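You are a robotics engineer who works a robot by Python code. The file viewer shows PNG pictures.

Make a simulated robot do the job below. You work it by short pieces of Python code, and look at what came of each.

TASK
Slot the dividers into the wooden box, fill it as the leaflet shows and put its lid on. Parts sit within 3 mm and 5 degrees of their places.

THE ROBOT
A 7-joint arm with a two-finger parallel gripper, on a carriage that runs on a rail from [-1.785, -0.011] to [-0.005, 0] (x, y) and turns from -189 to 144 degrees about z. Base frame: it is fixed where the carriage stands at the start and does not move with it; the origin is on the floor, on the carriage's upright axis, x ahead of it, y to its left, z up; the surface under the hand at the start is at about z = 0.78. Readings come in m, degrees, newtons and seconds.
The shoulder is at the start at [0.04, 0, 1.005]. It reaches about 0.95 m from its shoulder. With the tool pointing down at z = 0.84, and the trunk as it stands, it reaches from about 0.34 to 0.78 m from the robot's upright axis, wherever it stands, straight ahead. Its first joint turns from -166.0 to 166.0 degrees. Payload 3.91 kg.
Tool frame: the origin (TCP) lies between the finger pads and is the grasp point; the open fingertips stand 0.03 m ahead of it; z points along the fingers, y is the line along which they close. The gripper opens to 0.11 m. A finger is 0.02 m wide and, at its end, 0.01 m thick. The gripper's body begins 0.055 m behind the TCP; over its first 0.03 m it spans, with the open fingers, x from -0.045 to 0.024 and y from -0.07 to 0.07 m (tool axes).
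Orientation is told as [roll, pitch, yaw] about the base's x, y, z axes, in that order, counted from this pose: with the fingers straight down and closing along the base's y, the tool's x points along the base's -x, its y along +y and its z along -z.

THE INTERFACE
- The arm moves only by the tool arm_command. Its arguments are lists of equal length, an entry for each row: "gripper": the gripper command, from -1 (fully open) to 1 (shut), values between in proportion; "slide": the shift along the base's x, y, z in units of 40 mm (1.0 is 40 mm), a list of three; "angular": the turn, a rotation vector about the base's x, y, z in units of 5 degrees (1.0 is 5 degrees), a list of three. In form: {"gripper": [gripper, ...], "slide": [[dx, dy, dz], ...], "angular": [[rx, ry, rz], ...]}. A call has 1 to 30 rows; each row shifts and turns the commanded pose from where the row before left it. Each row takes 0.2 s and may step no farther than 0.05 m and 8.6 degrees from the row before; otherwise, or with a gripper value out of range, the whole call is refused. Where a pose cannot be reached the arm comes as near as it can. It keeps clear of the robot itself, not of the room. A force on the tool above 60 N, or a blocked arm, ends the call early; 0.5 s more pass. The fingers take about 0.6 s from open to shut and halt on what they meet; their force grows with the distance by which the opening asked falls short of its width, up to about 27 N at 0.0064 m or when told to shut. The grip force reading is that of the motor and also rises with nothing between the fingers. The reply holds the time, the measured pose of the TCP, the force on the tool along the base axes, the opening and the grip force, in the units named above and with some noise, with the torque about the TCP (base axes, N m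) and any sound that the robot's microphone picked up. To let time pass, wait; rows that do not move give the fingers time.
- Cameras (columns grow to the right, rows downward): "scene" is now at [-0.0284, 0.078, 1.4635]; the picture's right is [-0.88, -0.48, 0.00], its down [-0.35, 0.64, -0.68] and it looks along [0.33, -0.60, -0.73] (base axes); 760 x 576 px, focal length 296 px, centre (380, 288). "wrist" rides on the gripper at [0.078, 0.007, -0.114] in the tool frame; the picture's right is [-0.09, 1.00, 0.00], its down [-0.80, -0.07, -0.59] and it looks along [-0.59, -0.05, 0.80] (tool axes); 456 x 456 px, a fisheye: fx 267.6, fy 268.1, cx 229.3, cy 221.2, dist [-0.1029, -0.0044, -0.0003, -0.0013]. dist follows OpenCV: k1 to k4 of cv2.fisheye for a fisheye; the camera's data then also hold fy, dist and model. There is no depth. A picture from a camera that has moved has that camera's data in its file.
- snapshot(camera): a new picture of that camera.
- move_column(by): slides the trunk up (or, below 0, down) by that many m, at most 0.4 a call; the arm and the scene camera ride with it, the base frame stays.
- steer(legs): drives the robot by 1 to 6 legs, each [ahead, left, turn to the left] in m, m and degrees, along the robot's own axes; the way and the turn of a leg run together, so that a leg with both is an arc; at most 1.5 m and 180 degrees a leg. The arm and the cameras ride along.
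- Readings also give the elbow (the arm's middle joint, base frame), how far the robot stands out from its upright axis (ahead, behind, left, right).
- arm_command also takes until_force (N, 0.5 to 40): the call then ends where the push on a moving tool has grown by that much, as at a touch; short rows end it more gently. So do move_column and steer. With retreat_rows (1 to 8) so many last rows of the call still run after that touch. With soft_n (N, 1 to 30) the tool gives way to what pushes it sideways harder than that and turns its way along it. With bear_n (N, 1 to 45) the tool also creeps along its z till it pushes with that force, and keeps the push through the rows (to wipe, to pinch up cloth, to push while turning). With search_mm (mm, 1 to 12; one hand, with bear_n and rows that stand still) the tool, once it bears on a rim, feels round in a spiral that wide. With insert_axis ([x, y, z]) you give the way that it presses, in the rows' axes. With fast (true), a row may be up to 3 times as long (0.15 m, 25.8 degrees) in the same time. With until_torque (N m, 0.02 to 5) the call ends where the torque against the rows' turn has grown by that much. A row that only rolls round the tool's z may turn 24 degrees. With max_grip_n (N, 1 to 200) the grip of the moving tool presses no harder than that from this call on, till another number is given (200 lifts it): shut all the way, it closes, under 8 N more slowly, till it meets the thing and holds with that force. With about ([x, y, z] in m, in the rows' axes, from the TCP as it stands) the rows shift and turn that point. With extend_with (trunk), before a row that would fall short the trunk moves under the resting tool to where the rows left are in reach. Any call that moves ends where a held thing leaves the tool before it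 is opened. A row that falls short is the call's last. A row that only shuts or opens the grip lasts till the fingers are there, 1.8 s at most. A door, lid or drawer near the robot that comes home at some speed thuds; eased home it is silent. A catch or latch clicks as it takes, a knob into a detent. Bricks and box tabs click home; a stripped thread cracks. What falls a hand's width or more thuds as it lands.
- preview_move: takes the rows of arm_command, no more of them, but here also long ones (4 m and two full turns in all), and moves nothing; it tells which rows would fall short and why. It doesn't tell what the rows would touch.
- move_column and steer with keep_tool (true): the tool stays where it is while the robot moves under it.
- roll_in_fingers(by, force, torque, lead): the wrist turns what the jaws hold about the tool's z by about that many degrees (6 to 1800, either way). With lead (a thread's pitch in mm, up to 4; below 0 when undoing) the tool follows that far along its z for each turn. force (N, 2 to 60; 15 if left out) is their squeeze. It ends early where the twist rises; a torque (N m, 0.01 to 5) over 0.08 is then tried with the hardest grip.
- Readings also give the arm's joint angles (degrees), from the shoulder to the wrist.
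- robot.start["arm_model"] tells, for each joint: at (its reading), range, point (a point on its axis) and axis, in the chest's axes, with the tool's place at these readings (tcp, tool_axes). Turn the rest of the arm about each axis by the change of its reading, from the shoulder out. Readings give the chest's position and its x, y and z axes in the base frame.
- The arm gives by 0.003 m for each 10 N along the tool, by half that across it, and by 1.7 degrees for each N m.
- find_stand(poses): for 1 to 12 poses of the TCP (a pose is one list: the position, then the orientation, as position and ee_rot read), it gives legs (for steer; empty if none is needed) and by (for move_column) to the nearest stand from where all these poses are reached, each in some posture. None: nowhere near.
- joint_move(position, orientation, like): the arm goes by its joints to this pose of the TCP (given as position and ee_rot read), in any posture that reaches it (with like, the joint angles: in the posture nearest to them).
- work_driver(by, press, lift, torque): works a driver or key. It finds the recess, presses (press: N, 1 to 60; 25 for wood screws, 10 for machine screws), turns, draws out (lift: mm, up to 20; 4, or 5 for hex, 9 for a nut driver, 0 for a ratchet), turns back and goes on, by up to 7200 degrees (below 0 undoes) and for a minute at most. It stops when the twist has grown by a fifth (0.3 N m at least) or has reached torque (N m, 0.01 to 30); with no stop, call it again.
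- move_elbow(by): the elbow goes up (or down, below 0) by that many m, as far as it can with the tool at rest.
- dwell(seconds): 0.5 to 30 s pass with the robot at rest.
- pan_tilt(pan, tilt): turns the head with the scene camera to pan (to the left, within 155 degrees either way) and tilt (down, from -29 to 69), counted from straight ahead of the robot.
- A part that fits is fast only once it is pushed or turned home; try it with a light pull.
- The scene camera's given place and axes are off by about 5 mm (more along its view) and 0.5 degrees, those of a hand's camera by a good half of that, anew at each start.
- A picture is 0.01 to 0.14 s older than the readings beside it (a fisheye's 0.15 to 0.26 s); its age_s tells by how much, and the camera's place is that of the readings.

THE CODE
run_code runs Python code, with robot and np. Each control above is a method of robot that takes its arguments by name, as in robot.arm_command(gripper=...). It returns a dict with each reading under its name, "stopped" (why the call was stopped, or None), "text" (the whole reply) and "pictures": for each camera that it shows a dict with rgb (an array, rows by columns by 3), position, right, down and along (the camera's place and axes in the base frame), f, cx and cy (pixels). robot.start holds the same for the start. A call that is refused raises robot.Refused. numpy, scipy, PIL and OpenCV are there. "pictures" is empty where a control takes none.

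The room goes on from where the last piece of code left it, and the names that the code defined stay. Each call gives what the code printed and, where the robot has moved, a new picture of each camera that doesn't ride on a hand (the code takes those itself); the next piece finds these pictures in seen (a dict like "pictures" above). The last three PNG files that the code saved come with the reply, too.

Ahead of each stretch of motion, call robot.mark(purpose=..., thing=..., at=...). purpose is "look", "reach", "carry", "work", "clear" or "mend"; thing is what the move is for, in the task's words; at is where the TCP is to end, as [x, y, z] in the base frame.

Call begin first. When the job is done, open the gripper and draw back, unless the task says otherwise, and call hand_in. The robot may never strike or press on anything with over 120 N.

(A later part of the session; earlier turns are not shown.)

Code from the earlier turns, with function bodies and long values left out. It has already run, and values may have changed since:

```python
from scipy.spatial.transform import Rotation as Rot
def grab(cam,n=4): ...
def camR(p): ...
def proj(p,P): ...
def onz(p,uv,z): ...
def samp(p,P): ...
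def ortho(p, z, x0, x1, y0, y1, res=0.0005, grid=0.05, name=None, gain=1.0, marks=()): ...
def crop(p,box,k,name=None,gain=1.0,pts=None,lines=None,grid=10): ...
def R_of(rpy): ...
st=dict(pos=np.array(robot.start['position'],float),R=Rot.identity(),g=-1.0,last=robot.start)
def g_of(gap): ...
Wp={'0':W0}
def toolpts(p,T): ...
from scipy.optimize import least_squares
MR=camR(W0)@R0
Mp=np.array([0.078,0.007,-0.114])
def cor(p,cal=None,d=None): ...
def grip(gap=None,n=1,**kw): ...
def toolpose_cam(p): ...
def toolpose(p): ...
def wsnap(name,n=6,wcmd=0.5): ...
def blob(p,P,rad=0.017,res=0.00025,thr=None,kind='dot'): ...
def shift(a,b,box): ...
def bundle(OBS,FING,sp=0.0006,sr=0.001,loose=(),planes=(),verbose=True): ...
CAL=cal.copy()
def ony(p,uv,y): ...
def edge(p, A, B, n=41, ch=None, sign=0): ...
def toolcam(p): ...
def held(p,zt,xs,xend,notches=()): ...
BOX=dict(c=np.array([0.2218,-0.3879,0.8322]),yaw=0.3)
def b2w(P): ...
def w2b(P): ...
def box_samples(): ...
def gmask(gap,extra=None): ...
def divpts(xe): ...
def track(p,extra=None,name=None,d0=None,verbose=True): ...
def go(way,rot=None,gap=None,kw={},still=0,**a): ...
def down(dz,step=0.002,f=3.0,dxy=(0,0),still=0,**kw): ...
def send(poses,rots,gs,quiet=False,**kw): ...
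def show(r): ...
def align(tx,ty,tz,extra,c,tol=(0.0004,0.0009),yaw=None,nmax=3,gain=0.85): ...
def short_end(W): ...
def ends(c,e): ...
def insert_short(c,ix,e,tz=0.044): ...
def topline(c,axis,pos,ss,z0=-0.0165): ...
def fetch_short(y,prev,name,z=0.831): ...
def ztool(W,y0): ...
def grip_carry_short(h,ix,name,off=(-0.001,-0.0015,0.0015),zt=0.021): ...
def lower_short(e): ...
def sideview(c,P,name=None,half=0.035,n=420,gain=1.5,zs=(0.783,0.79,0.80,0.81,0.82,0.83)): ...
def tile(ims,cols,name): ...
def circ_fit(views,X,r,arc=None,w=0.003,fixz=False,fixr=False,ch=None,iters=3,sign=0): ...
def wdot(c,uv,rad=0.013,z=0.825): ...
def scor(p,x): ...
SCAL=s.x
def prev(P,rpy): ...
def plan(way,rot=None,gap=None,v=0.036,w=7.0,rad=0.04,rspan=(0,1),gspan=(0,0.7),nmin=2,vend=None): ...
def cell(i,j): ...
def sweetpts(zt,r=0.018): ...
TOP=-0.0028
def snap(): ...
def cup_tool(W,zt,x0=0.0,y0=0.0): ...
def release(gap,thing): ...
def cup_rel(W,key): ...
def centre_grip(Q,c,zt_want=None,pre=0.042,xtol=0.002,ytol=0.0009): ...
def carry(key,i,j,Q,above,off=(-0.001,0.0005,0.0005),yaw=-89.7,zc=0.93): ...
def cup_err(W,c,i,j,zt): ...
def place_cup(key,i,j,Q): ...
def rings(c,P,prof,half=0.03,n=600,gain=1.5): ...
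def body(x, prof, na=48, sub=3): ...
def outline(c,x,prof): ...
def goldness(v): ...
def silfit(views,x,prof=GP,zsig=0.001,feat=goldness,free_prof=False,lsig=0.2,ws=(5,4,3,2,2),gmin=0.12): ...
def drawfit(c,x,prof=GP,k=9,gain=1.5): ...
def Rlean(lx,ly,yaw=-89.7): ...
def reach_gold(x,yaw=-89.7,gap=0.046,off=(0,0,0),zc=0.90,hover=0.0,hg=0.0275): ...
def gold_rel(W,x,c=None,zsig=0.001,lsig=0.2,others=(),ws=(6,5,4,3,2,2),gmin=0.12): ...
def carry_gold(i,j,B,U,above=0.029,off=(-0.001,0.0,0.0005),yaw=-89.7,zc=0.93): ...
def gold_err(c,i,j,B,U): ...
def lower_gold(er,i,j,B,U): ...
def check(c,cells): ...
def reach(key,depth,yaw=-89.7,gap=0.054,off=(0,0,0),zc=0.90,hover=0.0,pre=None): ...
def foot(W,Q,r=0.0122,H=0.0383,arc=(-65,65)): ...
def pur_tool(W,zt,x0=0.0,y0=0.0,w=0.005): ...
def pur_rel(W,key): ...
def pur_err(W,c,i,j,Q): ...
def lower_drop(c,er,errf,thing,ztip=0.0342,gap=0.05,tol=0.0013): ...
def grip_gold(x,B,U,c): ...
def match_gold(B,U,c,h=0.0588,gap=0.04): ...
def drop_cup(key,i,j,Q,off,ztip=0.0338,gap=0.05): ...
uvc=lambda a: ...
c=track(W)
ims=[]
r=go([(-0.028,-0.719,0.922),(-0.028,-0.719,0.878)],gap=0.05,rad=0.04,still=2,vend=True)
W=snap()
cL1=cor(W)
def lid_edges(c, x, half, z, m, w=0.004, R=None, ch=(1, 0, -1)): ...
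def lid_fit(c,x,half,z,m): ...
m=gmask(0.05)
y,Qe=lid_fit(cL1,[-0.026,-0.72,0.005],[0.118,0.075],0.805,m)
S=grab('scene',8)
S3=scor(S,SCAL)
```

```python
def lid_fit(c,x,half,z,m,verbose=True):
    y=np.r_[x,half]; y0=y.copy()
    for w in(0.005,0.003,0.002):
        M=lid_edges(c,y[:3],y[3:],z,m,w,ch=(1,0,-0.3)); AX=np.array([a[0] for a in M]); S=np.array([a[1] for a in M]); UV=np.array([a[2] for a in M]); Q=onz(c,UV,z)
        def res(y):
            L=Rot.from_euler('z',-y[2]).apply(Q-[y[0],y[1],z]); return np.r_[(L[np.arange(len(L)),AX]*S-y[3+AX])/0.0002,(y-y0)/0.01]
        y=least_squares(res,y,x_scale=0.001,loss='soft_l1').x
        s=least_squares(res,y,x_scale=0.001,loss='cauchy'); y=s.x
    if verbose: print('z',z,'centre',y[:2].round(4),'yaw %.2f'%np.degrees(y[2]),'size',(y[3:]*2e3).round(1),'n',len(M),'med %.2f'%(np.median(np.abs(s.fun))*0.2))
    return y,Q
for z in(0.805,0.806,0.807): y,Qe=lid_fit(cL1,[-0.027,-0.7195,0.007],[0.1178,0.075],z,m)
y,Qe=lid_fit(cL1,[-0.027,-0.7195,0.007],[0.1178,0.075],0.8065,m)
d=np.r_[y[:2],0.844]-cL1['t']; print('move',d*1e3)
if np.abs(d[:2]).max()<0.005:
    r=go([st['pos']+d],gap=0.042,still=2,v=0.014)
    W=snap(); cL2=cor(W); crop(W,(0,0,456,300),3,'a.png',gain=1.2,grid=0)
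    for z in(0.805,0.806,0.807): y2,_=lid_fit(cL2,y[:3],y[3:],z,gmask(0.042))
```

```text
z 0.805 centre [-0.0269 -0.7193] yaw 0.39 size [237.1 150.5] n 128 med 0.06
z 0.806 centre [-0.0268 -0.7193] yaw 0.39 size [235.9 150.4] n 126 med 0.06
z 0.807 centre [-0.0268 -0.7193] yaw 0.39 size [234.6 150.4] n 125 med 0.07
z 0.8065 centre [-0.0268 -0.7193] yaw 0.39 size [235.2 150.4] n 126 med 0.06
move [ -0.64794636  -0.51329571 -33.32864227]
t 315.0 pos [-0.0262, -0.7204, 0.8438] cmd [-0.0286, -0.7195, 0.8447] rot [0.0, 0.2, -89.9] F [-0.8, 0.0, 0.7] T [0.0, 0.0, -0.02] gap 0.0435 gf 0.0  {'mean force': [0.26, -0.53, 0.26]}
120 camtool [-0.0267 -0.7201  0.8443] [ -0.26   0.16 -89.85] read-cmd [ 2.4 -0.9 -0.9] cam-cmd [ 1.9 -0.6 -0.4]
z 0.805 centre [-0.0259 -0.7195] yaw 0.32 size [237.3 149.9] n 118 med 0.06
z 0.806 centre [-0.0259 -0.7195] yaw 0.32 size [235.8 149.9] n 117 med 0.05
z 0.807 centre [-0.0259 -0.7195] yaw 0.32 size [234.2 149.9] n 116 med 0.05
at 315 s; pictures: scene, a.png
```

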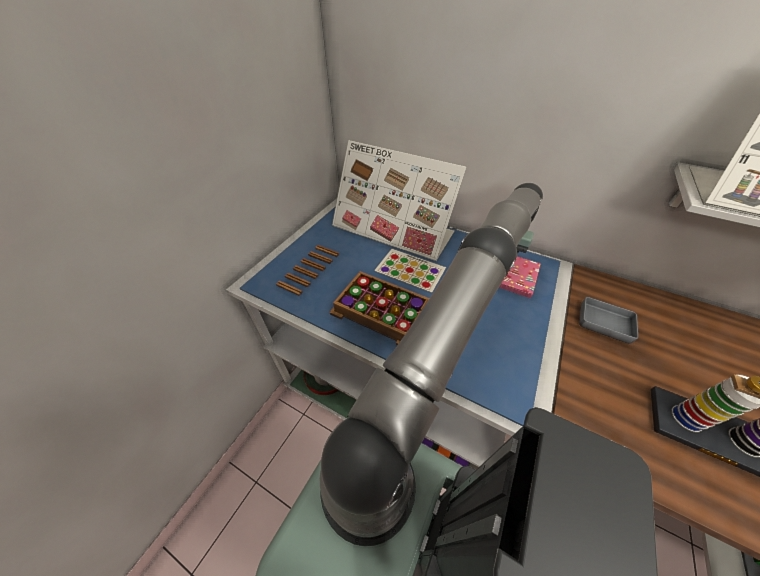

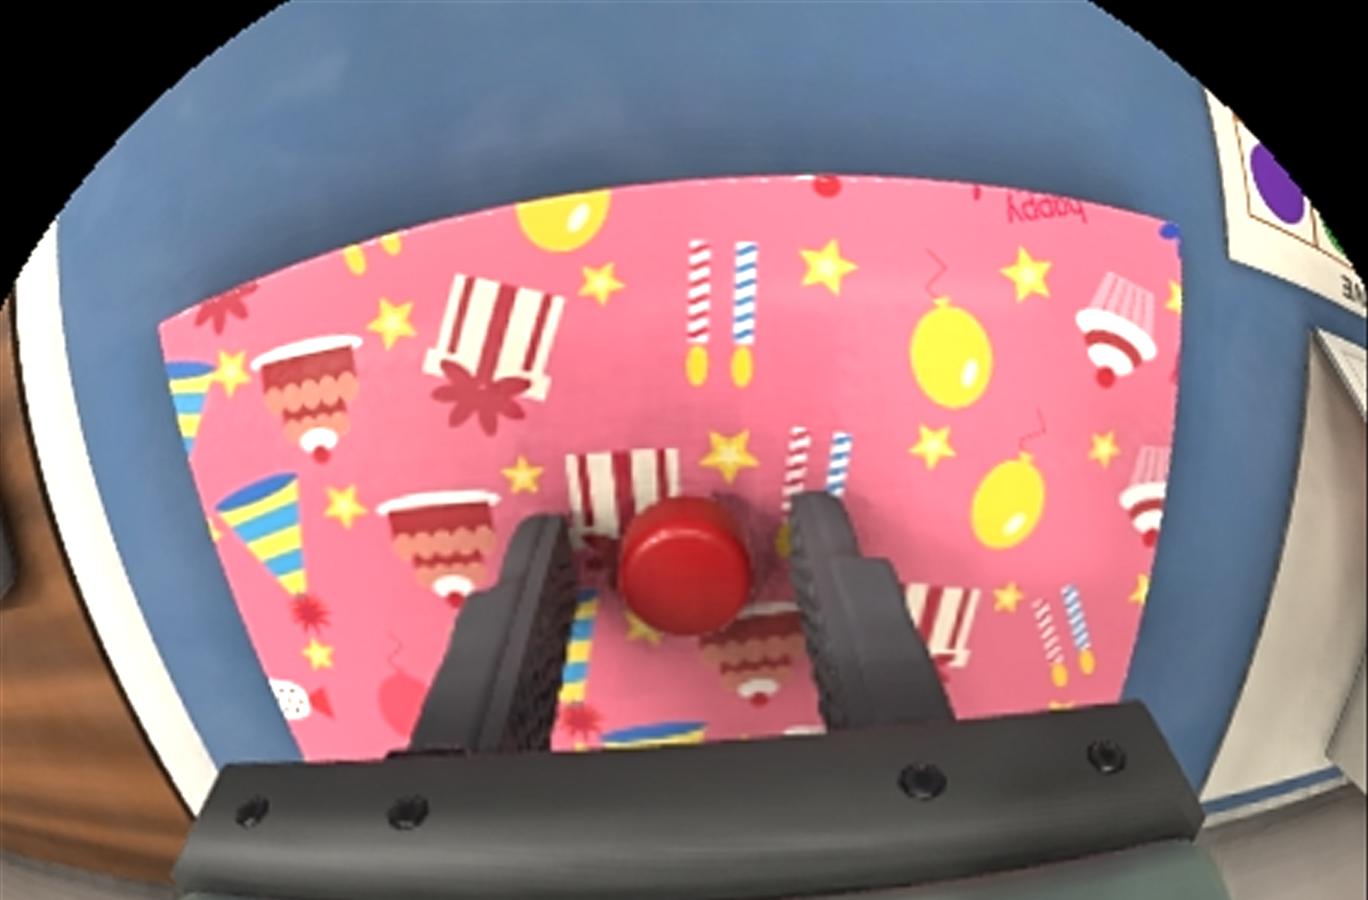

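```python
r=grip(max_grip_n=25)
W=snap(); cL3=cor(W); gapL=r['finger_gap']
y3,_=lid_fit(cL3,y2[:3],[0.118,0.0751],0.8058,gmask(gapL))
V={k:track(Wp[k],sweetpts(0.026),verbose=False) for k in('106','108','110','113','115','117')}
ims=[]
for k in('106','110','113'): ims.append(ortho(V[k],0.799,0.285,0.355,-0.34,-0.295,res=0.0001,grid=0.01,gain=1.3))
for k in('106','115','117'): ims.append(ortho(V[k],0.799,0.09,0.16,-0.34,-0.295,res=0.0001,grid=0.01,gain=1.3))
tile([ims[0],ims[3],ims[1],ims[4],ims[2],ims[5]],2,'a.png')
```

```text
t 315.8 pos [-0.0261, -0.7204, 0.8439] cmd [-0.0286, -0.7195, 0.8447] rot [-0.1, 0.1, -89.9] F [0.4, 0.3, -0.5] T [0.0, 0.01, -0.01] gap 0.0247 gf 27.0  {'mean force': [0.32, 0.12, -0.07]}
121 camtool [-0.0267 -0.7201  0.8443] [ -0.29   0.15 -89.84] read-cmd [ 2.5 -0.9 -0.8] cam-cmd [ 2.  -0.6 -0.3]
z 0.8058 centre [-0.0271 -0.7196] yaw 0.32 size [236.2 150.2] n 116 med 0.06
at 316 s; pictures: scene, a.png
```

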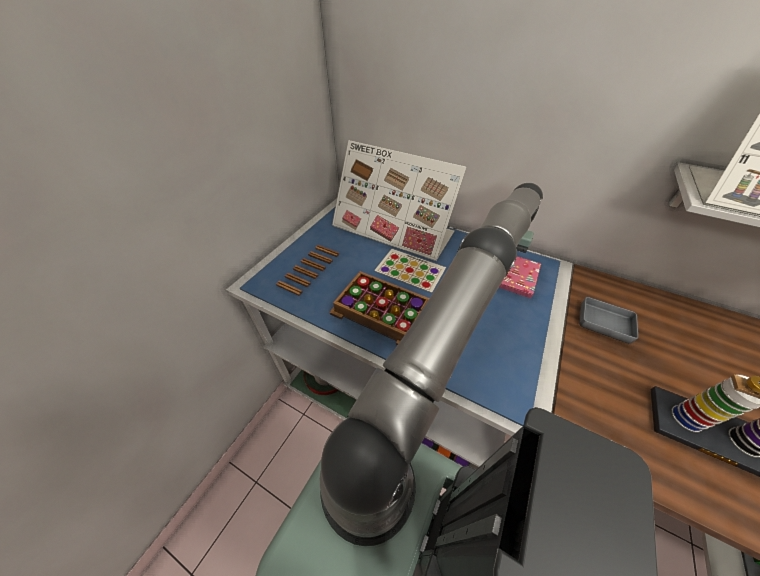

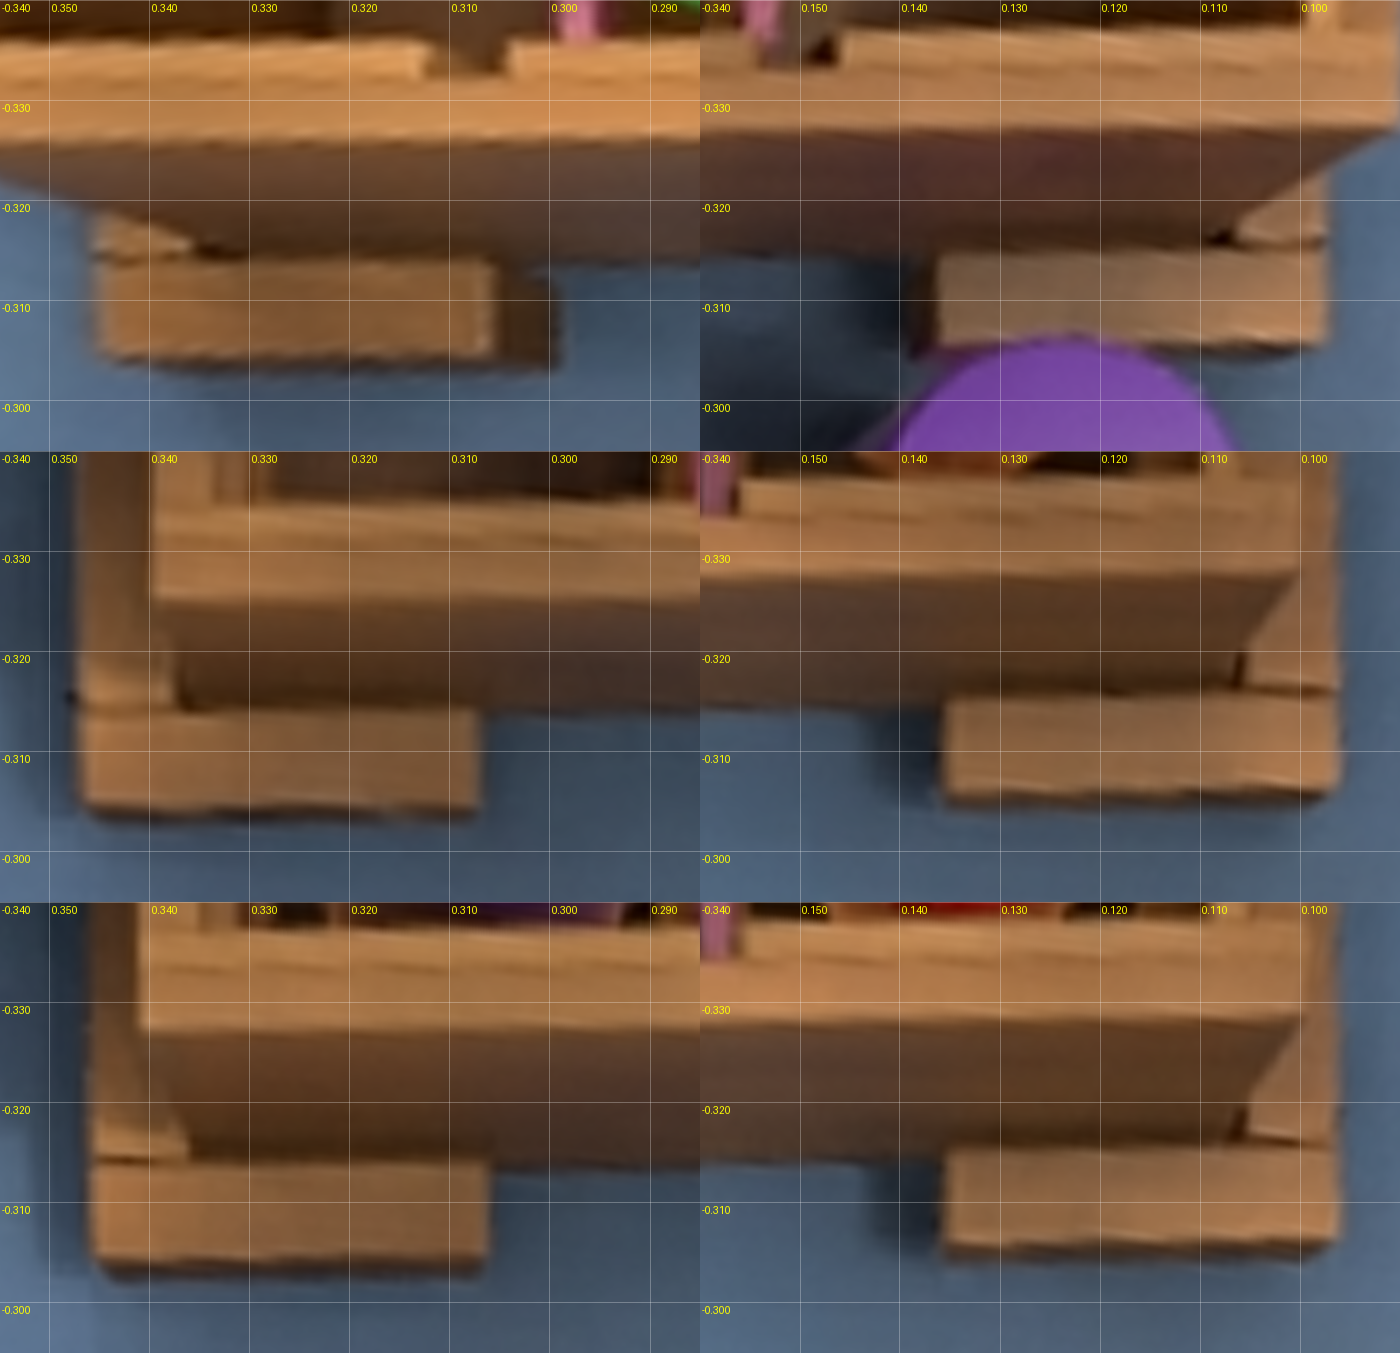

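```python
robot.mark(purpose='carry',thing='lid',at=[0.2222,-0.3884,0.874])
p0=st['pos'].copy()
r=go([(p0[0],p0[1],0.918),(-0.012,-0.54,0.92),(0.2205,-0.400,0.918),(0.2205,-0.400,0.901)],rot=[-0.1,0,-89.7],rad=0.09,v=0.03,vend=True,still=3)
W=snap(); crop(W,(0,0,456,270),3,'a.png',gain=1.2,grid=0); print(r['text'])
```

```text
t 320.9 pos [0.2246, -0.4007, 0.8992] cmd [0.2205, -0.4, 0.901] rot [0.0, 0.2, -89.9] F [0.5, 1.0, -0.6] T [-0.04, -0.04, 0.0] gap 0.0247 gf 27.0  {'mean force': [0.09, 0.1, -1.25]}
122 camtool [ 0.2244 -0.4003  0.8991] [ -0.22   0.25 -89.8 ] read-cmd [ 4.1 -0.7 -1.8] cam-cmd [ 3.9 -0.3 -1.9]
clock: 320.9
position: [0.2246, -0.4007, 0.8992]
ee_rot: [0.0, 0.2, -89.9]
ft_force: [0.5, 1.0, -0.6]
mean force: [0.09, 0.1, -1.25]
wrist_torque: [-0.04, -0.04, 0.0]
finger_gap: 0.0247
grasp_force: 27.0
joint angles: [73.0, 21.5, 9.1, 116.8, -5.0, 42.2, 28.9]
elbow: [0.0963, -0.1622, 1.3464]
joints allow a turn about the tool's z of: [200.0, -250.0]
trunk travel left (down, up): [-0.452, 0.138]
robot x, y, heading: [0.0015, -0.0028, -0.0]
stands out: [0.28, 1.995, 0.22, 0.461]
chest position: [-0.0002, 0.0005, 1.0079]
chest axes: [[1.0, 0.0, 0.0], [0.0, 1.0, 0.0001], [0.0, -0.0001, 1.0]]
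head pan, tilt: [-61.4, 47.1]
at 321 s; pictures: scene, a.png
```

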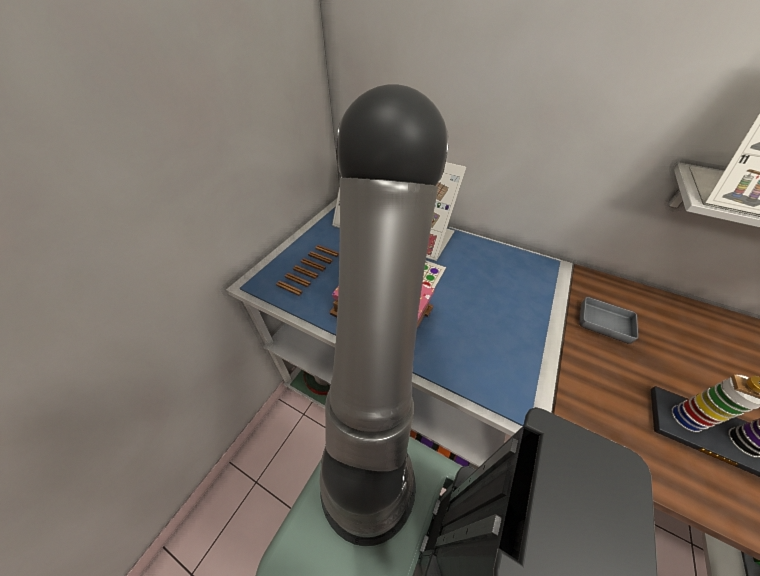

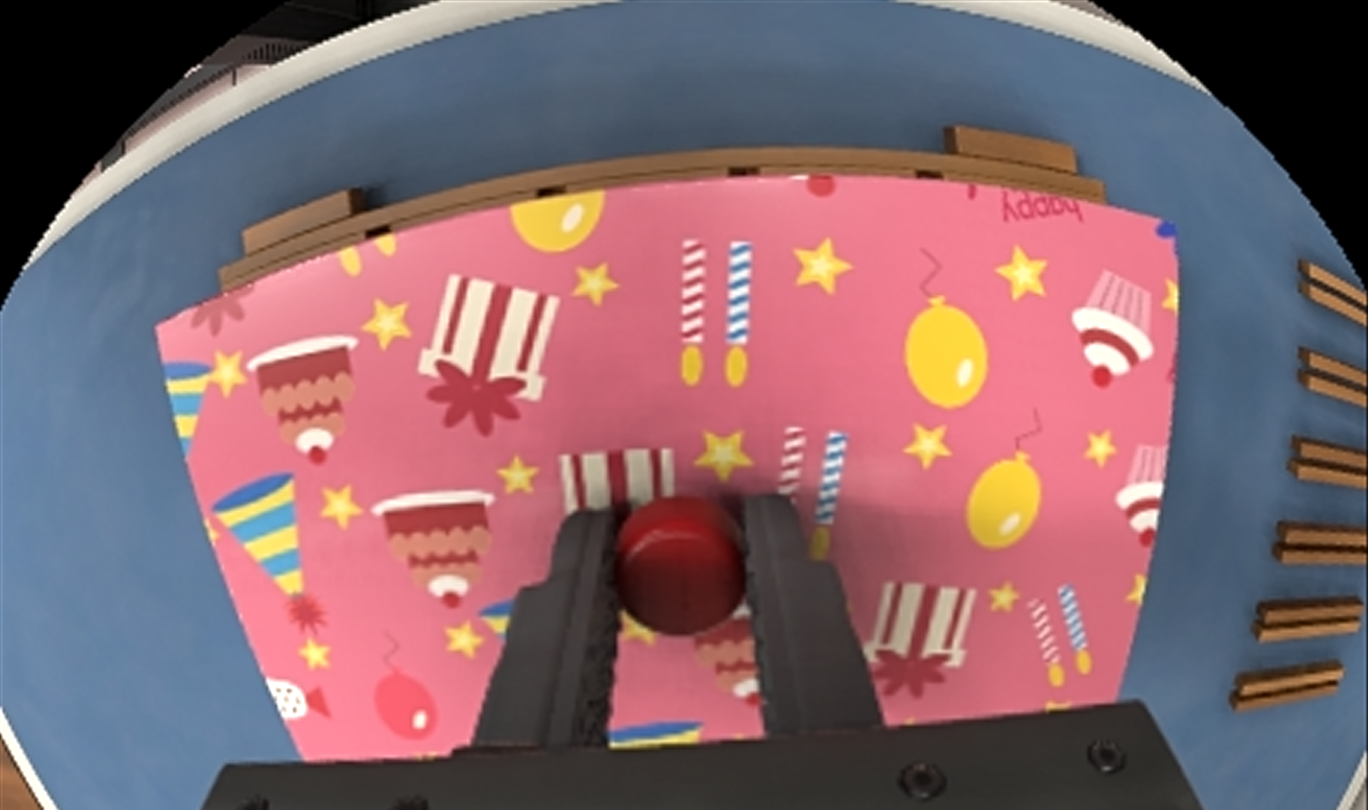

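```python
def lid_in_hand(W,c):
    # lid pose in world given camera c (lid plane assumed as gripped)
    Rrel=cL3['Rt'].T; pl=Rrel@(np.r_[y3[:2],0.8058]-cL3['t'])
    q=cor(W); q2=dict(q)
    for k in('position','right','down','along','t','Rt'): q2[k]=cL3[k]
    y,_=lid_fit(q2,y3[:3],[0.118,0.0751],0.8058,gmask(gapL))
    pl=Rrel@(np.r_[y[:2],0.8058]-cL3['t']); Rl=Rrel@Rot.from_euler('z',y[2]).as_matrix()
    top=c['t']+c['Rt']@pl; Rw=c['Rt']@Rl; bot=top-Rw[:,2]*0.0188
    e=Rot.from_matrix(Rw).as_euler('xyz',degrees=True)
    print('lid bottom in box',(w2b(bot)*1e3).round(2),'tilt',e[:2].round(2),'yaw err %.2f'%(e[2]-BOX['yaw'])); return w2b(bot),e
def front_track(W):
    Rb=Rot.from_euler('z',BOX['yaw'],degrees=True); d=np.zeros(6); hx,hy=0.1142,0.0713
    S=[((x,hy),(0,1)) for x in np.arange(-0.08,0.0801,0.005)]+[((s*hx,y),(s,0)) for s in(-1,1) for y in(0.066,0.0675,0.069)]
    for wd in(0.005,0.003,0.0022):
        c=cor(W,d=d); M=[]
        for xy,nn in S:
            P=b2w([xy[0],xy[1],0]); n=Rb.apply([nn[0],nn[1],0]); e=edge(c,P+n*wd,P-n*wd,n=25,ch=(1,0,-1),sign=1)
            if e is not None and e[2]>6: M.append((P,n,e[1]))
        Ps=np.array([x[0] for x in M]); Ns=np.array([x[1] for x in M]); UV=np.array([x[2] for x in M])
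        def res(x):
            Q=onz(cor(W,d=x),UV,BOX['c'][2]); return np.r_[((Q-Ps)*Ns).sum(1)/0.0002,x[:2]/0.005,x[2]/0.003,x[3:5]/0.0005,x[5]/0.005]
        s=least_squares(res,d,x_scale=0.001,loss='soft_l1'); d=s.x
    c=cor(W,d=d); Rt=camR(c).T@(MR@Rot.from_rotvec(CAL[3:6]).as_matrix().T); c['t']=c['position']-Rt@(Mp+CAL[:3]); c['Rt']=Rt; c['d']=d
    print('front n',len(M),'med %.2f'%(np.median(np.abs(s.fun))*0.2),'d',(d*1e3).round(1),'tool in box',(w2b(c['t'])*1e3).round(2)); return c
cH1=front_track(W); er,e=lid_in_hand(W,cH1)
mk=[b2w([x,0.0655,0]) for x in(-0.06465,-0.02155,0.02155,0.06465)]+[b2w([s*0.1142,0.0713,0]) for s in(-1,1)]
tile([ortho(cH1,BOX['c'][2],0.095,0.35,-0.335,-0.30,res=0.00015,grid=0,gain=1.4,marks=mk),ortho(V['117'],BOX['c'][2],0.095,0.35,-0.335,-0.30,res=0.00015,grid=0,gain=1.4,marks=mk),ortho(V['108'],BOX['c'][2],0.095,0.35,-0.335,-0.30,res=0.00015,grid=0,gain=1.4,marks=mk)],1,'a.png')
```

```text
front n 35 med 0.05 d [-0.9  0.8 -0.9 -0.   0.   2.2] tool in box [  0.42 -11.31  67.17]
z 0.8058 centre [-0.0271 -0.7197] yaw 0.39 size [236.1 150. ] n 116 med 0.08
lid bottom in box [  0.46 -11.23   9.63] tilt [ 0.1  -0.08] yaw err 0.24
at 321 s; pictures: a.png
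```

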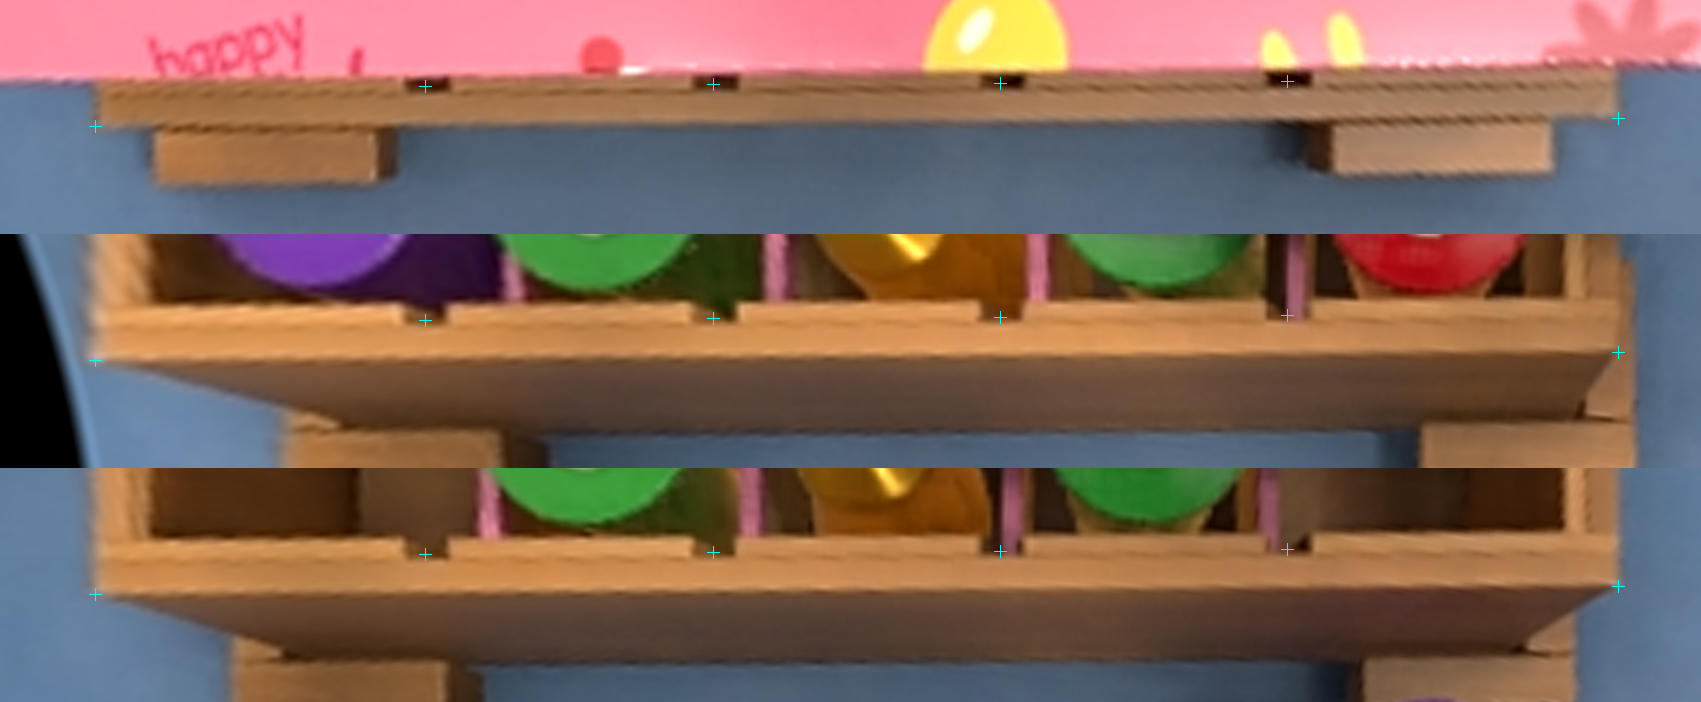

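```python
ZS=0.7975
def stop_meas(c,model,wd):
    Rb=Rot.from_euler('z',BOX['yaw'],degrees=True); M=[]
    for k,(xy,nn) in enumerate(model):
        P=b2w([xy[0],xy[1],ZS-BOX['c'][2]]); n=Rb.apply([nn[0],nn[1],0]); e=edge(c,P+n*wd,P-n*wd,n=25,ch=(1,0,-1),sign=1)
        if e is not None and e[2]>6: M.append((k,P,n,e[1],e[0]))
    return M
SM=[((s*x,0.0825),(0,1)) for s in(-1,1) for x in np.arange(0.09,0.1211,0.003)]+[((s*0.125,y),(s,0)) for s in(-1,1) for y in(0.0765,0.0775,0.0785,0.0795,0.0805)]
for wd in(0.003,0.002):
    M=stop_meas(cH1,SM,wd); SM=[(tuple(w2b(m[4])[:2]),SM[m[0]][1]) for m in M]
print(np.round([s[0] for s in SM],4).T)
def stop_track(W):
    d=cH1['d'].copy()
    for wd in(0.003,0.0022,0.002):
        M=stop_meas(cor(W,d=d),SM,wd); Ps=np.array([x[1] for x in M]); Ns=np.array([x[2] for x in M]); UV=np.array([x[3] for x in M])
        def res(x):
            Q=onz(cor(W,d=x),UV,ZS); return np.r_[((Q-Ps)*Ns).sum(1)/0.0002,x[:2]/0.005,x[2]/0.003,x[3:5]/0.0005,x[5]/0.005]
        s=least_squares(res,d,x_scale=0.001,loss='soft_l1'); d=s.x
    c=cor(W,d=d); Rt=camR(c).T@(MR@Rot.from_rotvec(CAL[3:6]).as_matrix().T); c['t']=c['position']-Rt@(Mp+CAL[:3]); c['Rt']=Rt; c['d']=d
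    print('stops n',len(M),'med %.2f'%(np.median(np.abs(s.fun))*0.2),'d',(d*1e3).round(1),'tool in box',(w2b(c['t'])*1e3).round(2)); return c
stop_track(W)
r=go([st['pos']+[-er[0],-er[1],-0.0055]],rot=Rot.from_euler('z',-0.24,degrees=True)*st['R'],v=0.007,still=3)
W=snap(); c=stop_track(W); er,e=lid_in_hand(W,c); crop(W,(0,0,456,270),3,'a.png',gain=1.2,grid=0)
```

```text
[[-0.09   -0.093  -0.096  -0.099  -0.102  -0.105  -0.108  -0.111  -0.114
  -0.117  -0.12    0.09    0.093   0.096   0.099   0.102   0.105   0.108
   0.111   0.114   0.117   0.12   -0.1258 -0.1258 -0.1257 -0.1257 -0.1258
   0.1243  0.1243  0.1243  0.1243  0.1242]
 [ 0.0825  0.0826  0.0824  0.0825  0.0824  0.0824  0.0825  0.0825  0.0825
   0.0824  0.0824  0.0829  0.0829  0.0829  0.083   0.083   0.083   0.083
   0.083   0.0831  0.083   0.0831  0.0765  0.0775  0.0785  0.0795  0.0805
   0.0765  0.0775  0.0785  0.0795  0.0805]]
stops n 32 med 0.00 d [-0.9  0.8 -0.9  0.   0.   2.2] tool in box [  0.42 -11.31  67.17]
t 322.0 pos [0.2226, -0.3912, 0.8945] cmd [0.22, -0.3888, 0.8955] rot [0.0, 0.1, -89.9] F [0.2, -0.5, -0.9] T [-0.01, 0.02, 0.04] gap 0.0247 gf 27.1  {'mean force': [0.05, -0.19, -1.13]}
123 camtool [ 0.2224 -0.3886  0.8939] [ -0.1    0.13 -89.73] read-cmd [ 2.6 -2.4 -1. ] cam-cmd [ 2.3  0.2 -1.6]
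stops n 32 med 0.03 d [ 0.   0.8 -0.5  0.  -0.   1.7] tool in box [ 0.1  -0.43 62.29]
z 0.8058 centre [-0.0271 -0.7196] yaw 0.38 size [236.1 150.1] n 116 med 0.08
lid bottom in box [ 0.19 -0.41  4.74] tilt [-0.01 -0.15] yaw err 0.23
at 322 s; pictures: scene, a.png
```

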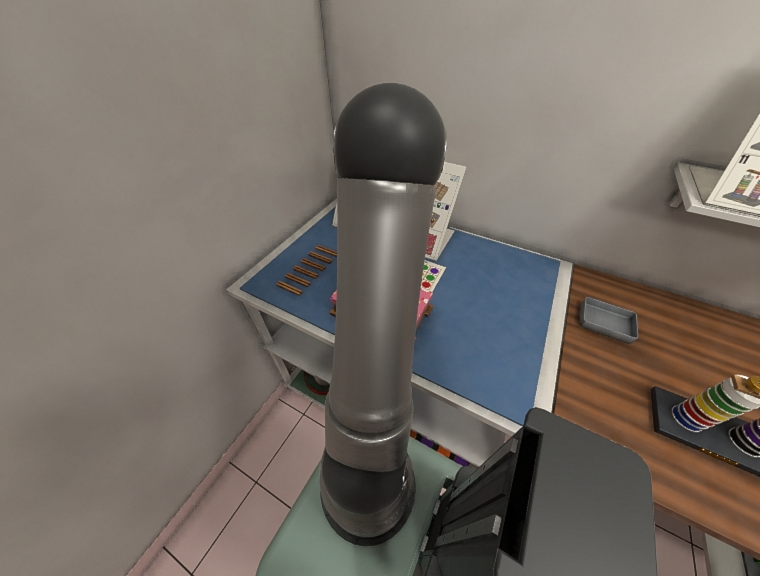

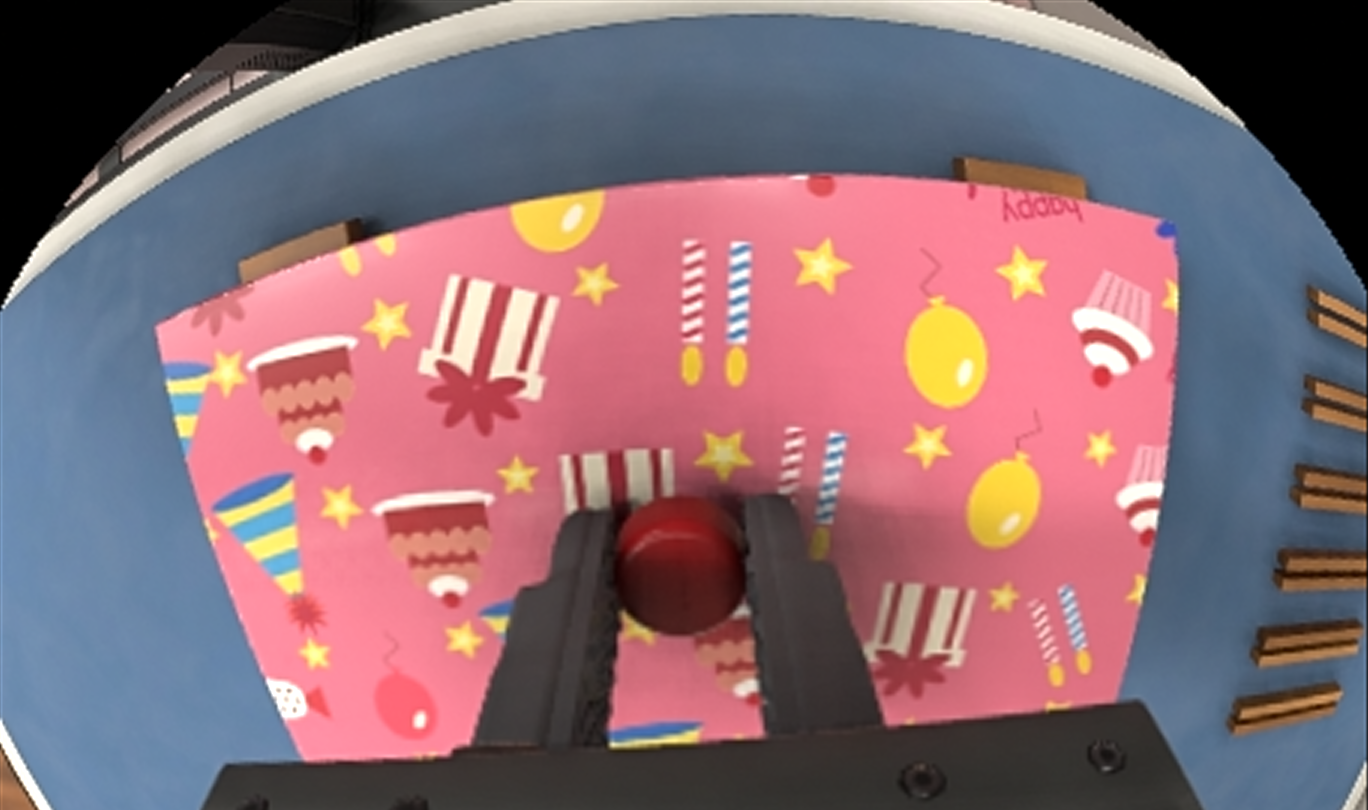

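```python
p0=st['pos'].copy(); Rn=Rot.from_euler('z',-0.22,degrees=True)*st['R']
zs=[0.001,0.002,0.0035,0.005,0.0065,0.008,0.010,0.0125,0.015,0.0175,0.020,0.022,0.024]
P=[p0+[-0.0001,0.0004,-z] for z in zs]
r=send(P,[Rn]*len(P),[st['g']]*len(P),until_force=4.0); print(r['text'])
W=snap(); c=stop_track(W); er,e=lid_in_hand(W,c); crop(W,(0,0,456,270),3,'a.png',gain=1.2,grid=0)
```

```text
t 325.2 pos [0.2229, -0.3895, 0.8744] cmd [0.2199, -0.3884, 0.8744] rot [-0.1, 0.2, -90.2] F [-0.5, -0.5, -0.4] T [-0.05, 0.01, -0.02] gap 0.0247 gf 26.8 STOP stopped in row 13: the force on the tool changed by as much as was asked; t {}
clock: 325.2
position: [0.2229, -0.3895, 0.8744]
ee_rot: [-0.1, 0.2, -90.2]
ft_force: [-0.5, -0.5, -0.4]
wrist_torque: [-0.05, 0.01, -0.02]
finger_gap: 0.0247
grasp_force: 26.8
joint angles: [73.5, 23.2, 10.1, 119.7, -6.4, 37.7, 31.2]
elbow: [0.0968, -0.1755, 1.3415]
joints allow a turn about the tool's z of: [200.0, -250.0]
trunk travel left (down, up): [-0.453, 0.137]
robot x, y, heading: [0.0015, -0.0028, -0.0]
stands out: [0.28, 1.995, 0.22, 0.45]
chest position: [-0.0002, 0.0005, 1.0083]
chest axes: [[1.0, 0.0, 0.0], [0.0, 1.0, 0.0], [0.0, 0.0, 1.0]]
head pan, tilt: [-61.4, 47.1]
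stopped in row 13: the force on the tool changed by as much as was asked; the commanded pose now lies on the row's line, as far along as the tool got
124 camtool [ 0.2217 -0.3895  0.8738] [ -0.14   0.2  -90.28] read-cmd [ 3.  -1.1  0. ] cam-cmd [ 1.8 -1.1 -0.6]
stops n 32 med 0.02 d [-0.1  0.5 -0.1 -0.  -0.   0.4] tool in box [-0.22 -0.28 42.09]
z 0.8058 centre [-0.0273 -0.7196] yaw 0.37 size [236.2 150.1] n 117 med 0.08
lid bottom in box [ -0.38  -0.17 -15.46] tilt [ 0.07 -0.08] yaw err -0.28
at 325 s; pictures: scene, a.png
```

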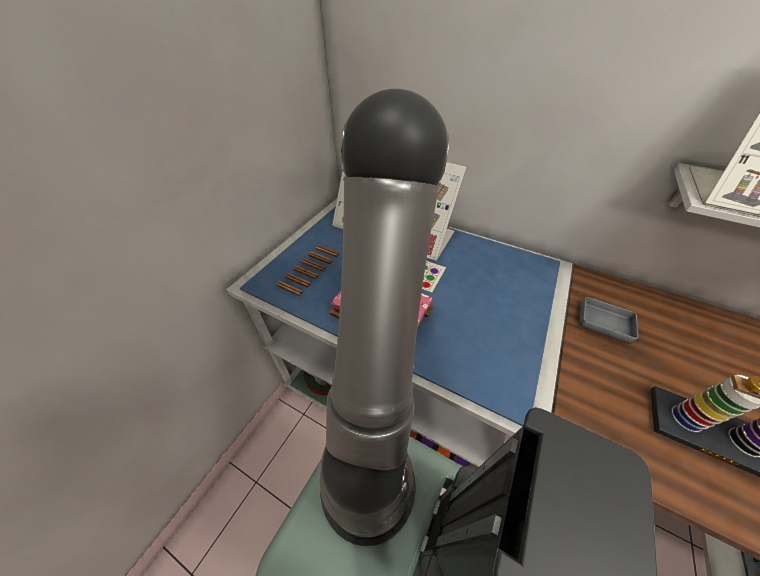

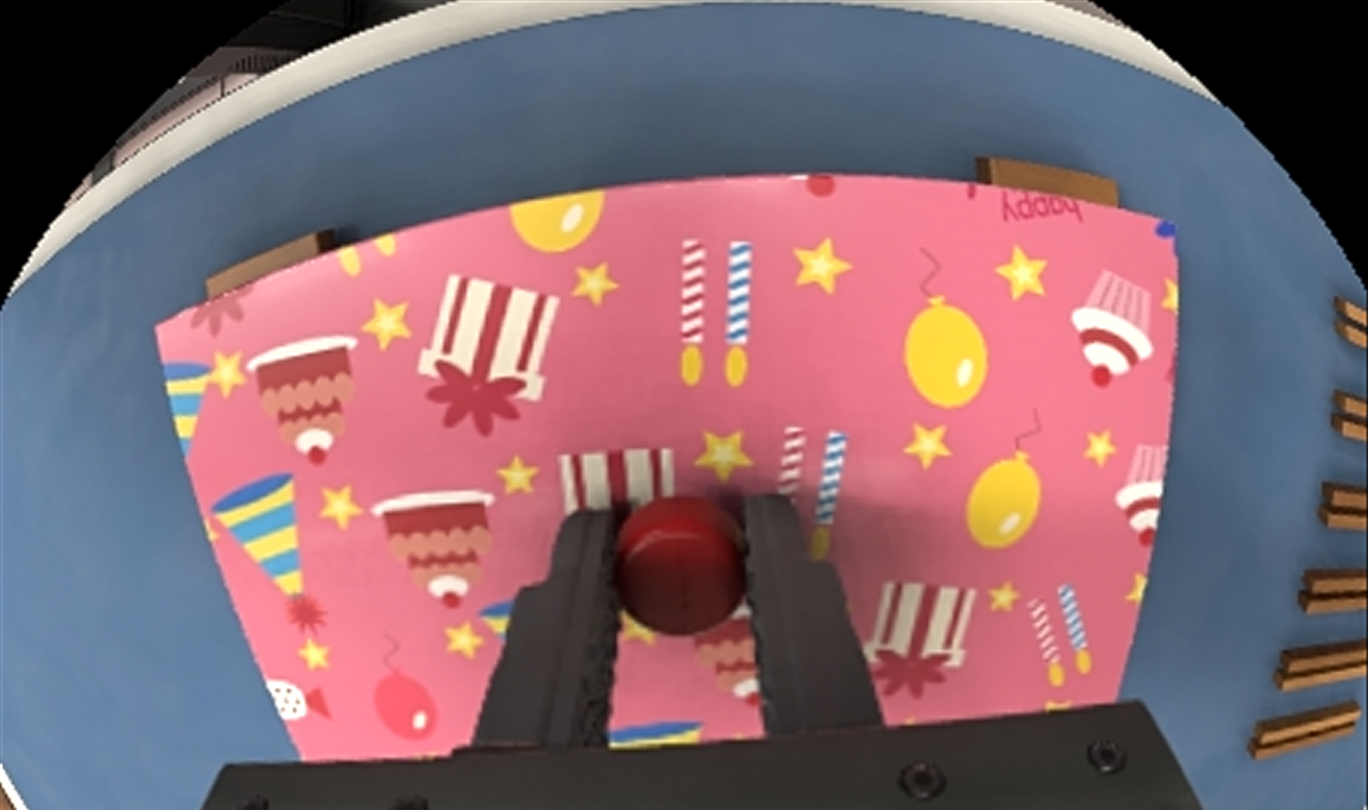

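```python
robot.mark(purpose='work',thing='lid',at=[0.2222,-0.3888,0.873])
pH=st['pos'].copy()
r=down(0.008,step=0.002,f=18.0); print(r['text'])
W=snap(); c=stop_track(W); er,e=lid_in_hand(W,c); crop(W,(0,0,456,270),3,'a.png',gain=1.2,grid=0)
```

```text
t 326.6 pos [0.2229, -0.3895, 0.8743] cmd [0.2199, -0.3884, 0.8743] rot [-0.1, 0.2, -90.2] F [-0.4, -0.6, 0.0] T [0.0, -0.12, 0.04] gap 0.0247 gf 27.2 STOP stopped in row 4: the force on the tool changed by as much as was asked; th {}
clock: 326.6
position: [0.2229, -0.3895, 0.8743]
ee_rot: [-0.1, 0.2, -90.2]
ft_force: [-0.4, -0.6, 0.0]
wrist_torque: [0.0, -0.12, 0.04]
finger_gap: 0.0247
grasp_force: 27.2
joint angles: [73.2, 23.2, 9.9, 119.7, -6.4, 37.8, 31.2]
elbow: [0.0982, -0.1762, 1.3426]
joints allow a turn about the tool's z of: [200.0, -250.0]
trunk travel left (down, up): [-0.453, 0.137]
robot x, y, heading: [0.0015, -0.0028, -0.0]
stands out: [0.28, 1.995, 0.22, 0.45]
chest position: [-0.0002, 0.0005, 1.0081]
chest axes: [[1.0, 0.0, 0.0], [0.0, 1.0, 0.0], [0.0, 0.0, 1.0]]
head pan, tilt: [-61.4, 47.1]
stopped in row 4: the force on the tool changed by as much as was asked; the commanded pose now lies on the row's line, as far along as the tool got
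125 camtool [ 0.2218 -0.3894  0.8739] [ -0.2    0.19 -90.28] read-cmd [ 3.  -1.1  0. ] cam-cmd [ 1.9 -1.  -0.4]
stops n 32 med 0.02 d [-0.2  0.5 -0.1 -0.  -0.   0.8] tool in box [-0.25 -0.26 41.99]
z 0.8058 centre [-0.0271 -0.7196] yaw 0.38 size [236.2 150.1] n 117 med 0.09
lid bottom in box [ -0.33  -0.14 -15.55] tilt [ 0.07 -0.05] yaw err -0.24
at 327 s; pictures: scene, a.png
```

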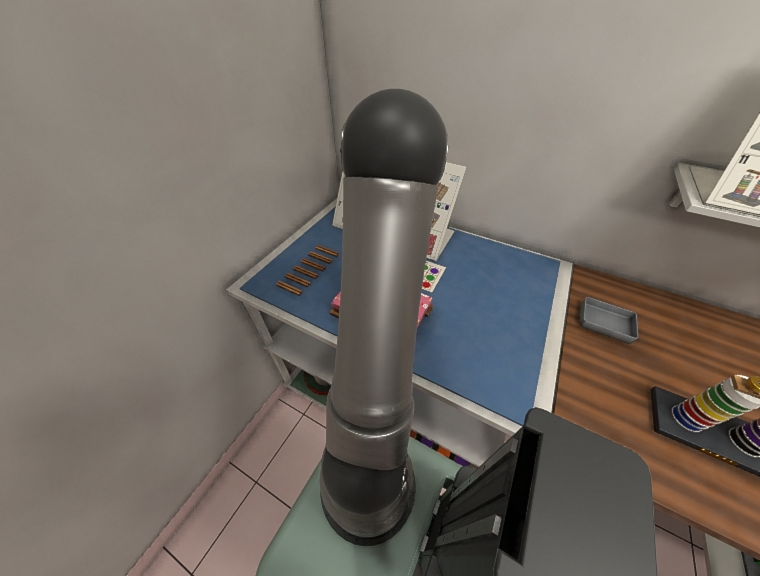

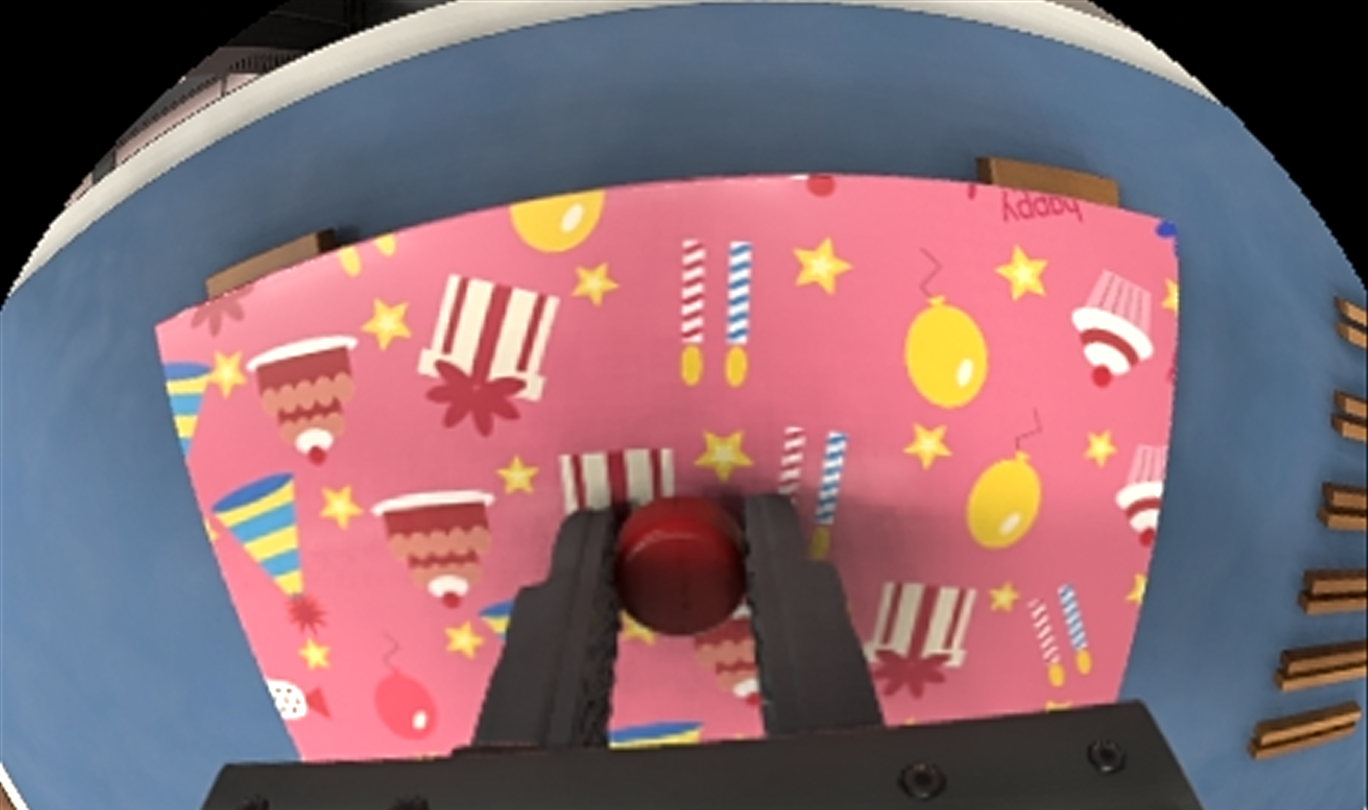

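```python
robot.mark(purpose='clear',thing='lid',at=[0.2,-0.35,0.99])
r=grip(0.05,n=1,quiet=True)
p0=st['pos'].copy()
r=go([(p0[0],p0[1],0.94),(0.2,-0.35,0.99)],gap=0.11,gspan=(0.1,0.9),rad=0.03,still=2)
W=snap(); crop(W,(0,0,456,300),3,'a.png',gain=1.2,grid=0); print(r['text'])
S=scor(grab('scene',6),SCAL); crop(S,(260,230,570,370),4.5,'b.png',grid=0,gain=1.2)
```

```text
t 328.9 pos [0.203, -0.3497, 0.9895] cmd [0.2, -0.35, 0.99] rot [0.1, -0.1, -90.2] F [-0.8, -0.4, -0.6] T [0.0, 0.02, 0.03] gap 0.11 gf 0.1  {'mean force': [-0.01, 0.04, 0.03]}
126 camtool [ 0.2026 -0.35    0.9877] [-1.300e-01 -9.000e-02 -9.034e+01] read-cmd [ 3.   0.3 -0.5] cam-cmd [ 2.6 -0.  -2.3]
clock: 328.9
position: [0.203, -0.3497, 0.9895]
ee_rot: [0.1, -0.1, -90.2]
ft_force: [-0.8, -0.4, -0.6]
mean force: [-0.01, 0.04, 0.03]
wrist_torque: [0.0, 0.02, 0.03]
finger_gap: 0.11
grasp_force: 0.1
joint angles: [74.3, 5.9, 9.9, 121.3, -1.4, 52.8, 26.7]
elbow: [0.0663, -0.0708, 1.3808]
joints allow a turn about the tool's z of: [140.0, -200.0]
trunk travel left (down, up): [-0.453, 0.137]
robot x, y, heading: [0.0015, -0.0028, -0.0]
stands out: [0.274, 1.995, 0.22, 0.407]
chest position: [-0.0002, 0.0004, 1.0083]
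chest axes: [[1.0, 0.0, 0.0], [0.0, 1.0, 0.0001], [0.0, -0.0001, 1.0]]
head pan, tilt: [-61.4, 47.1]
at 329 s; pictures: scene, a.png, b.png
```

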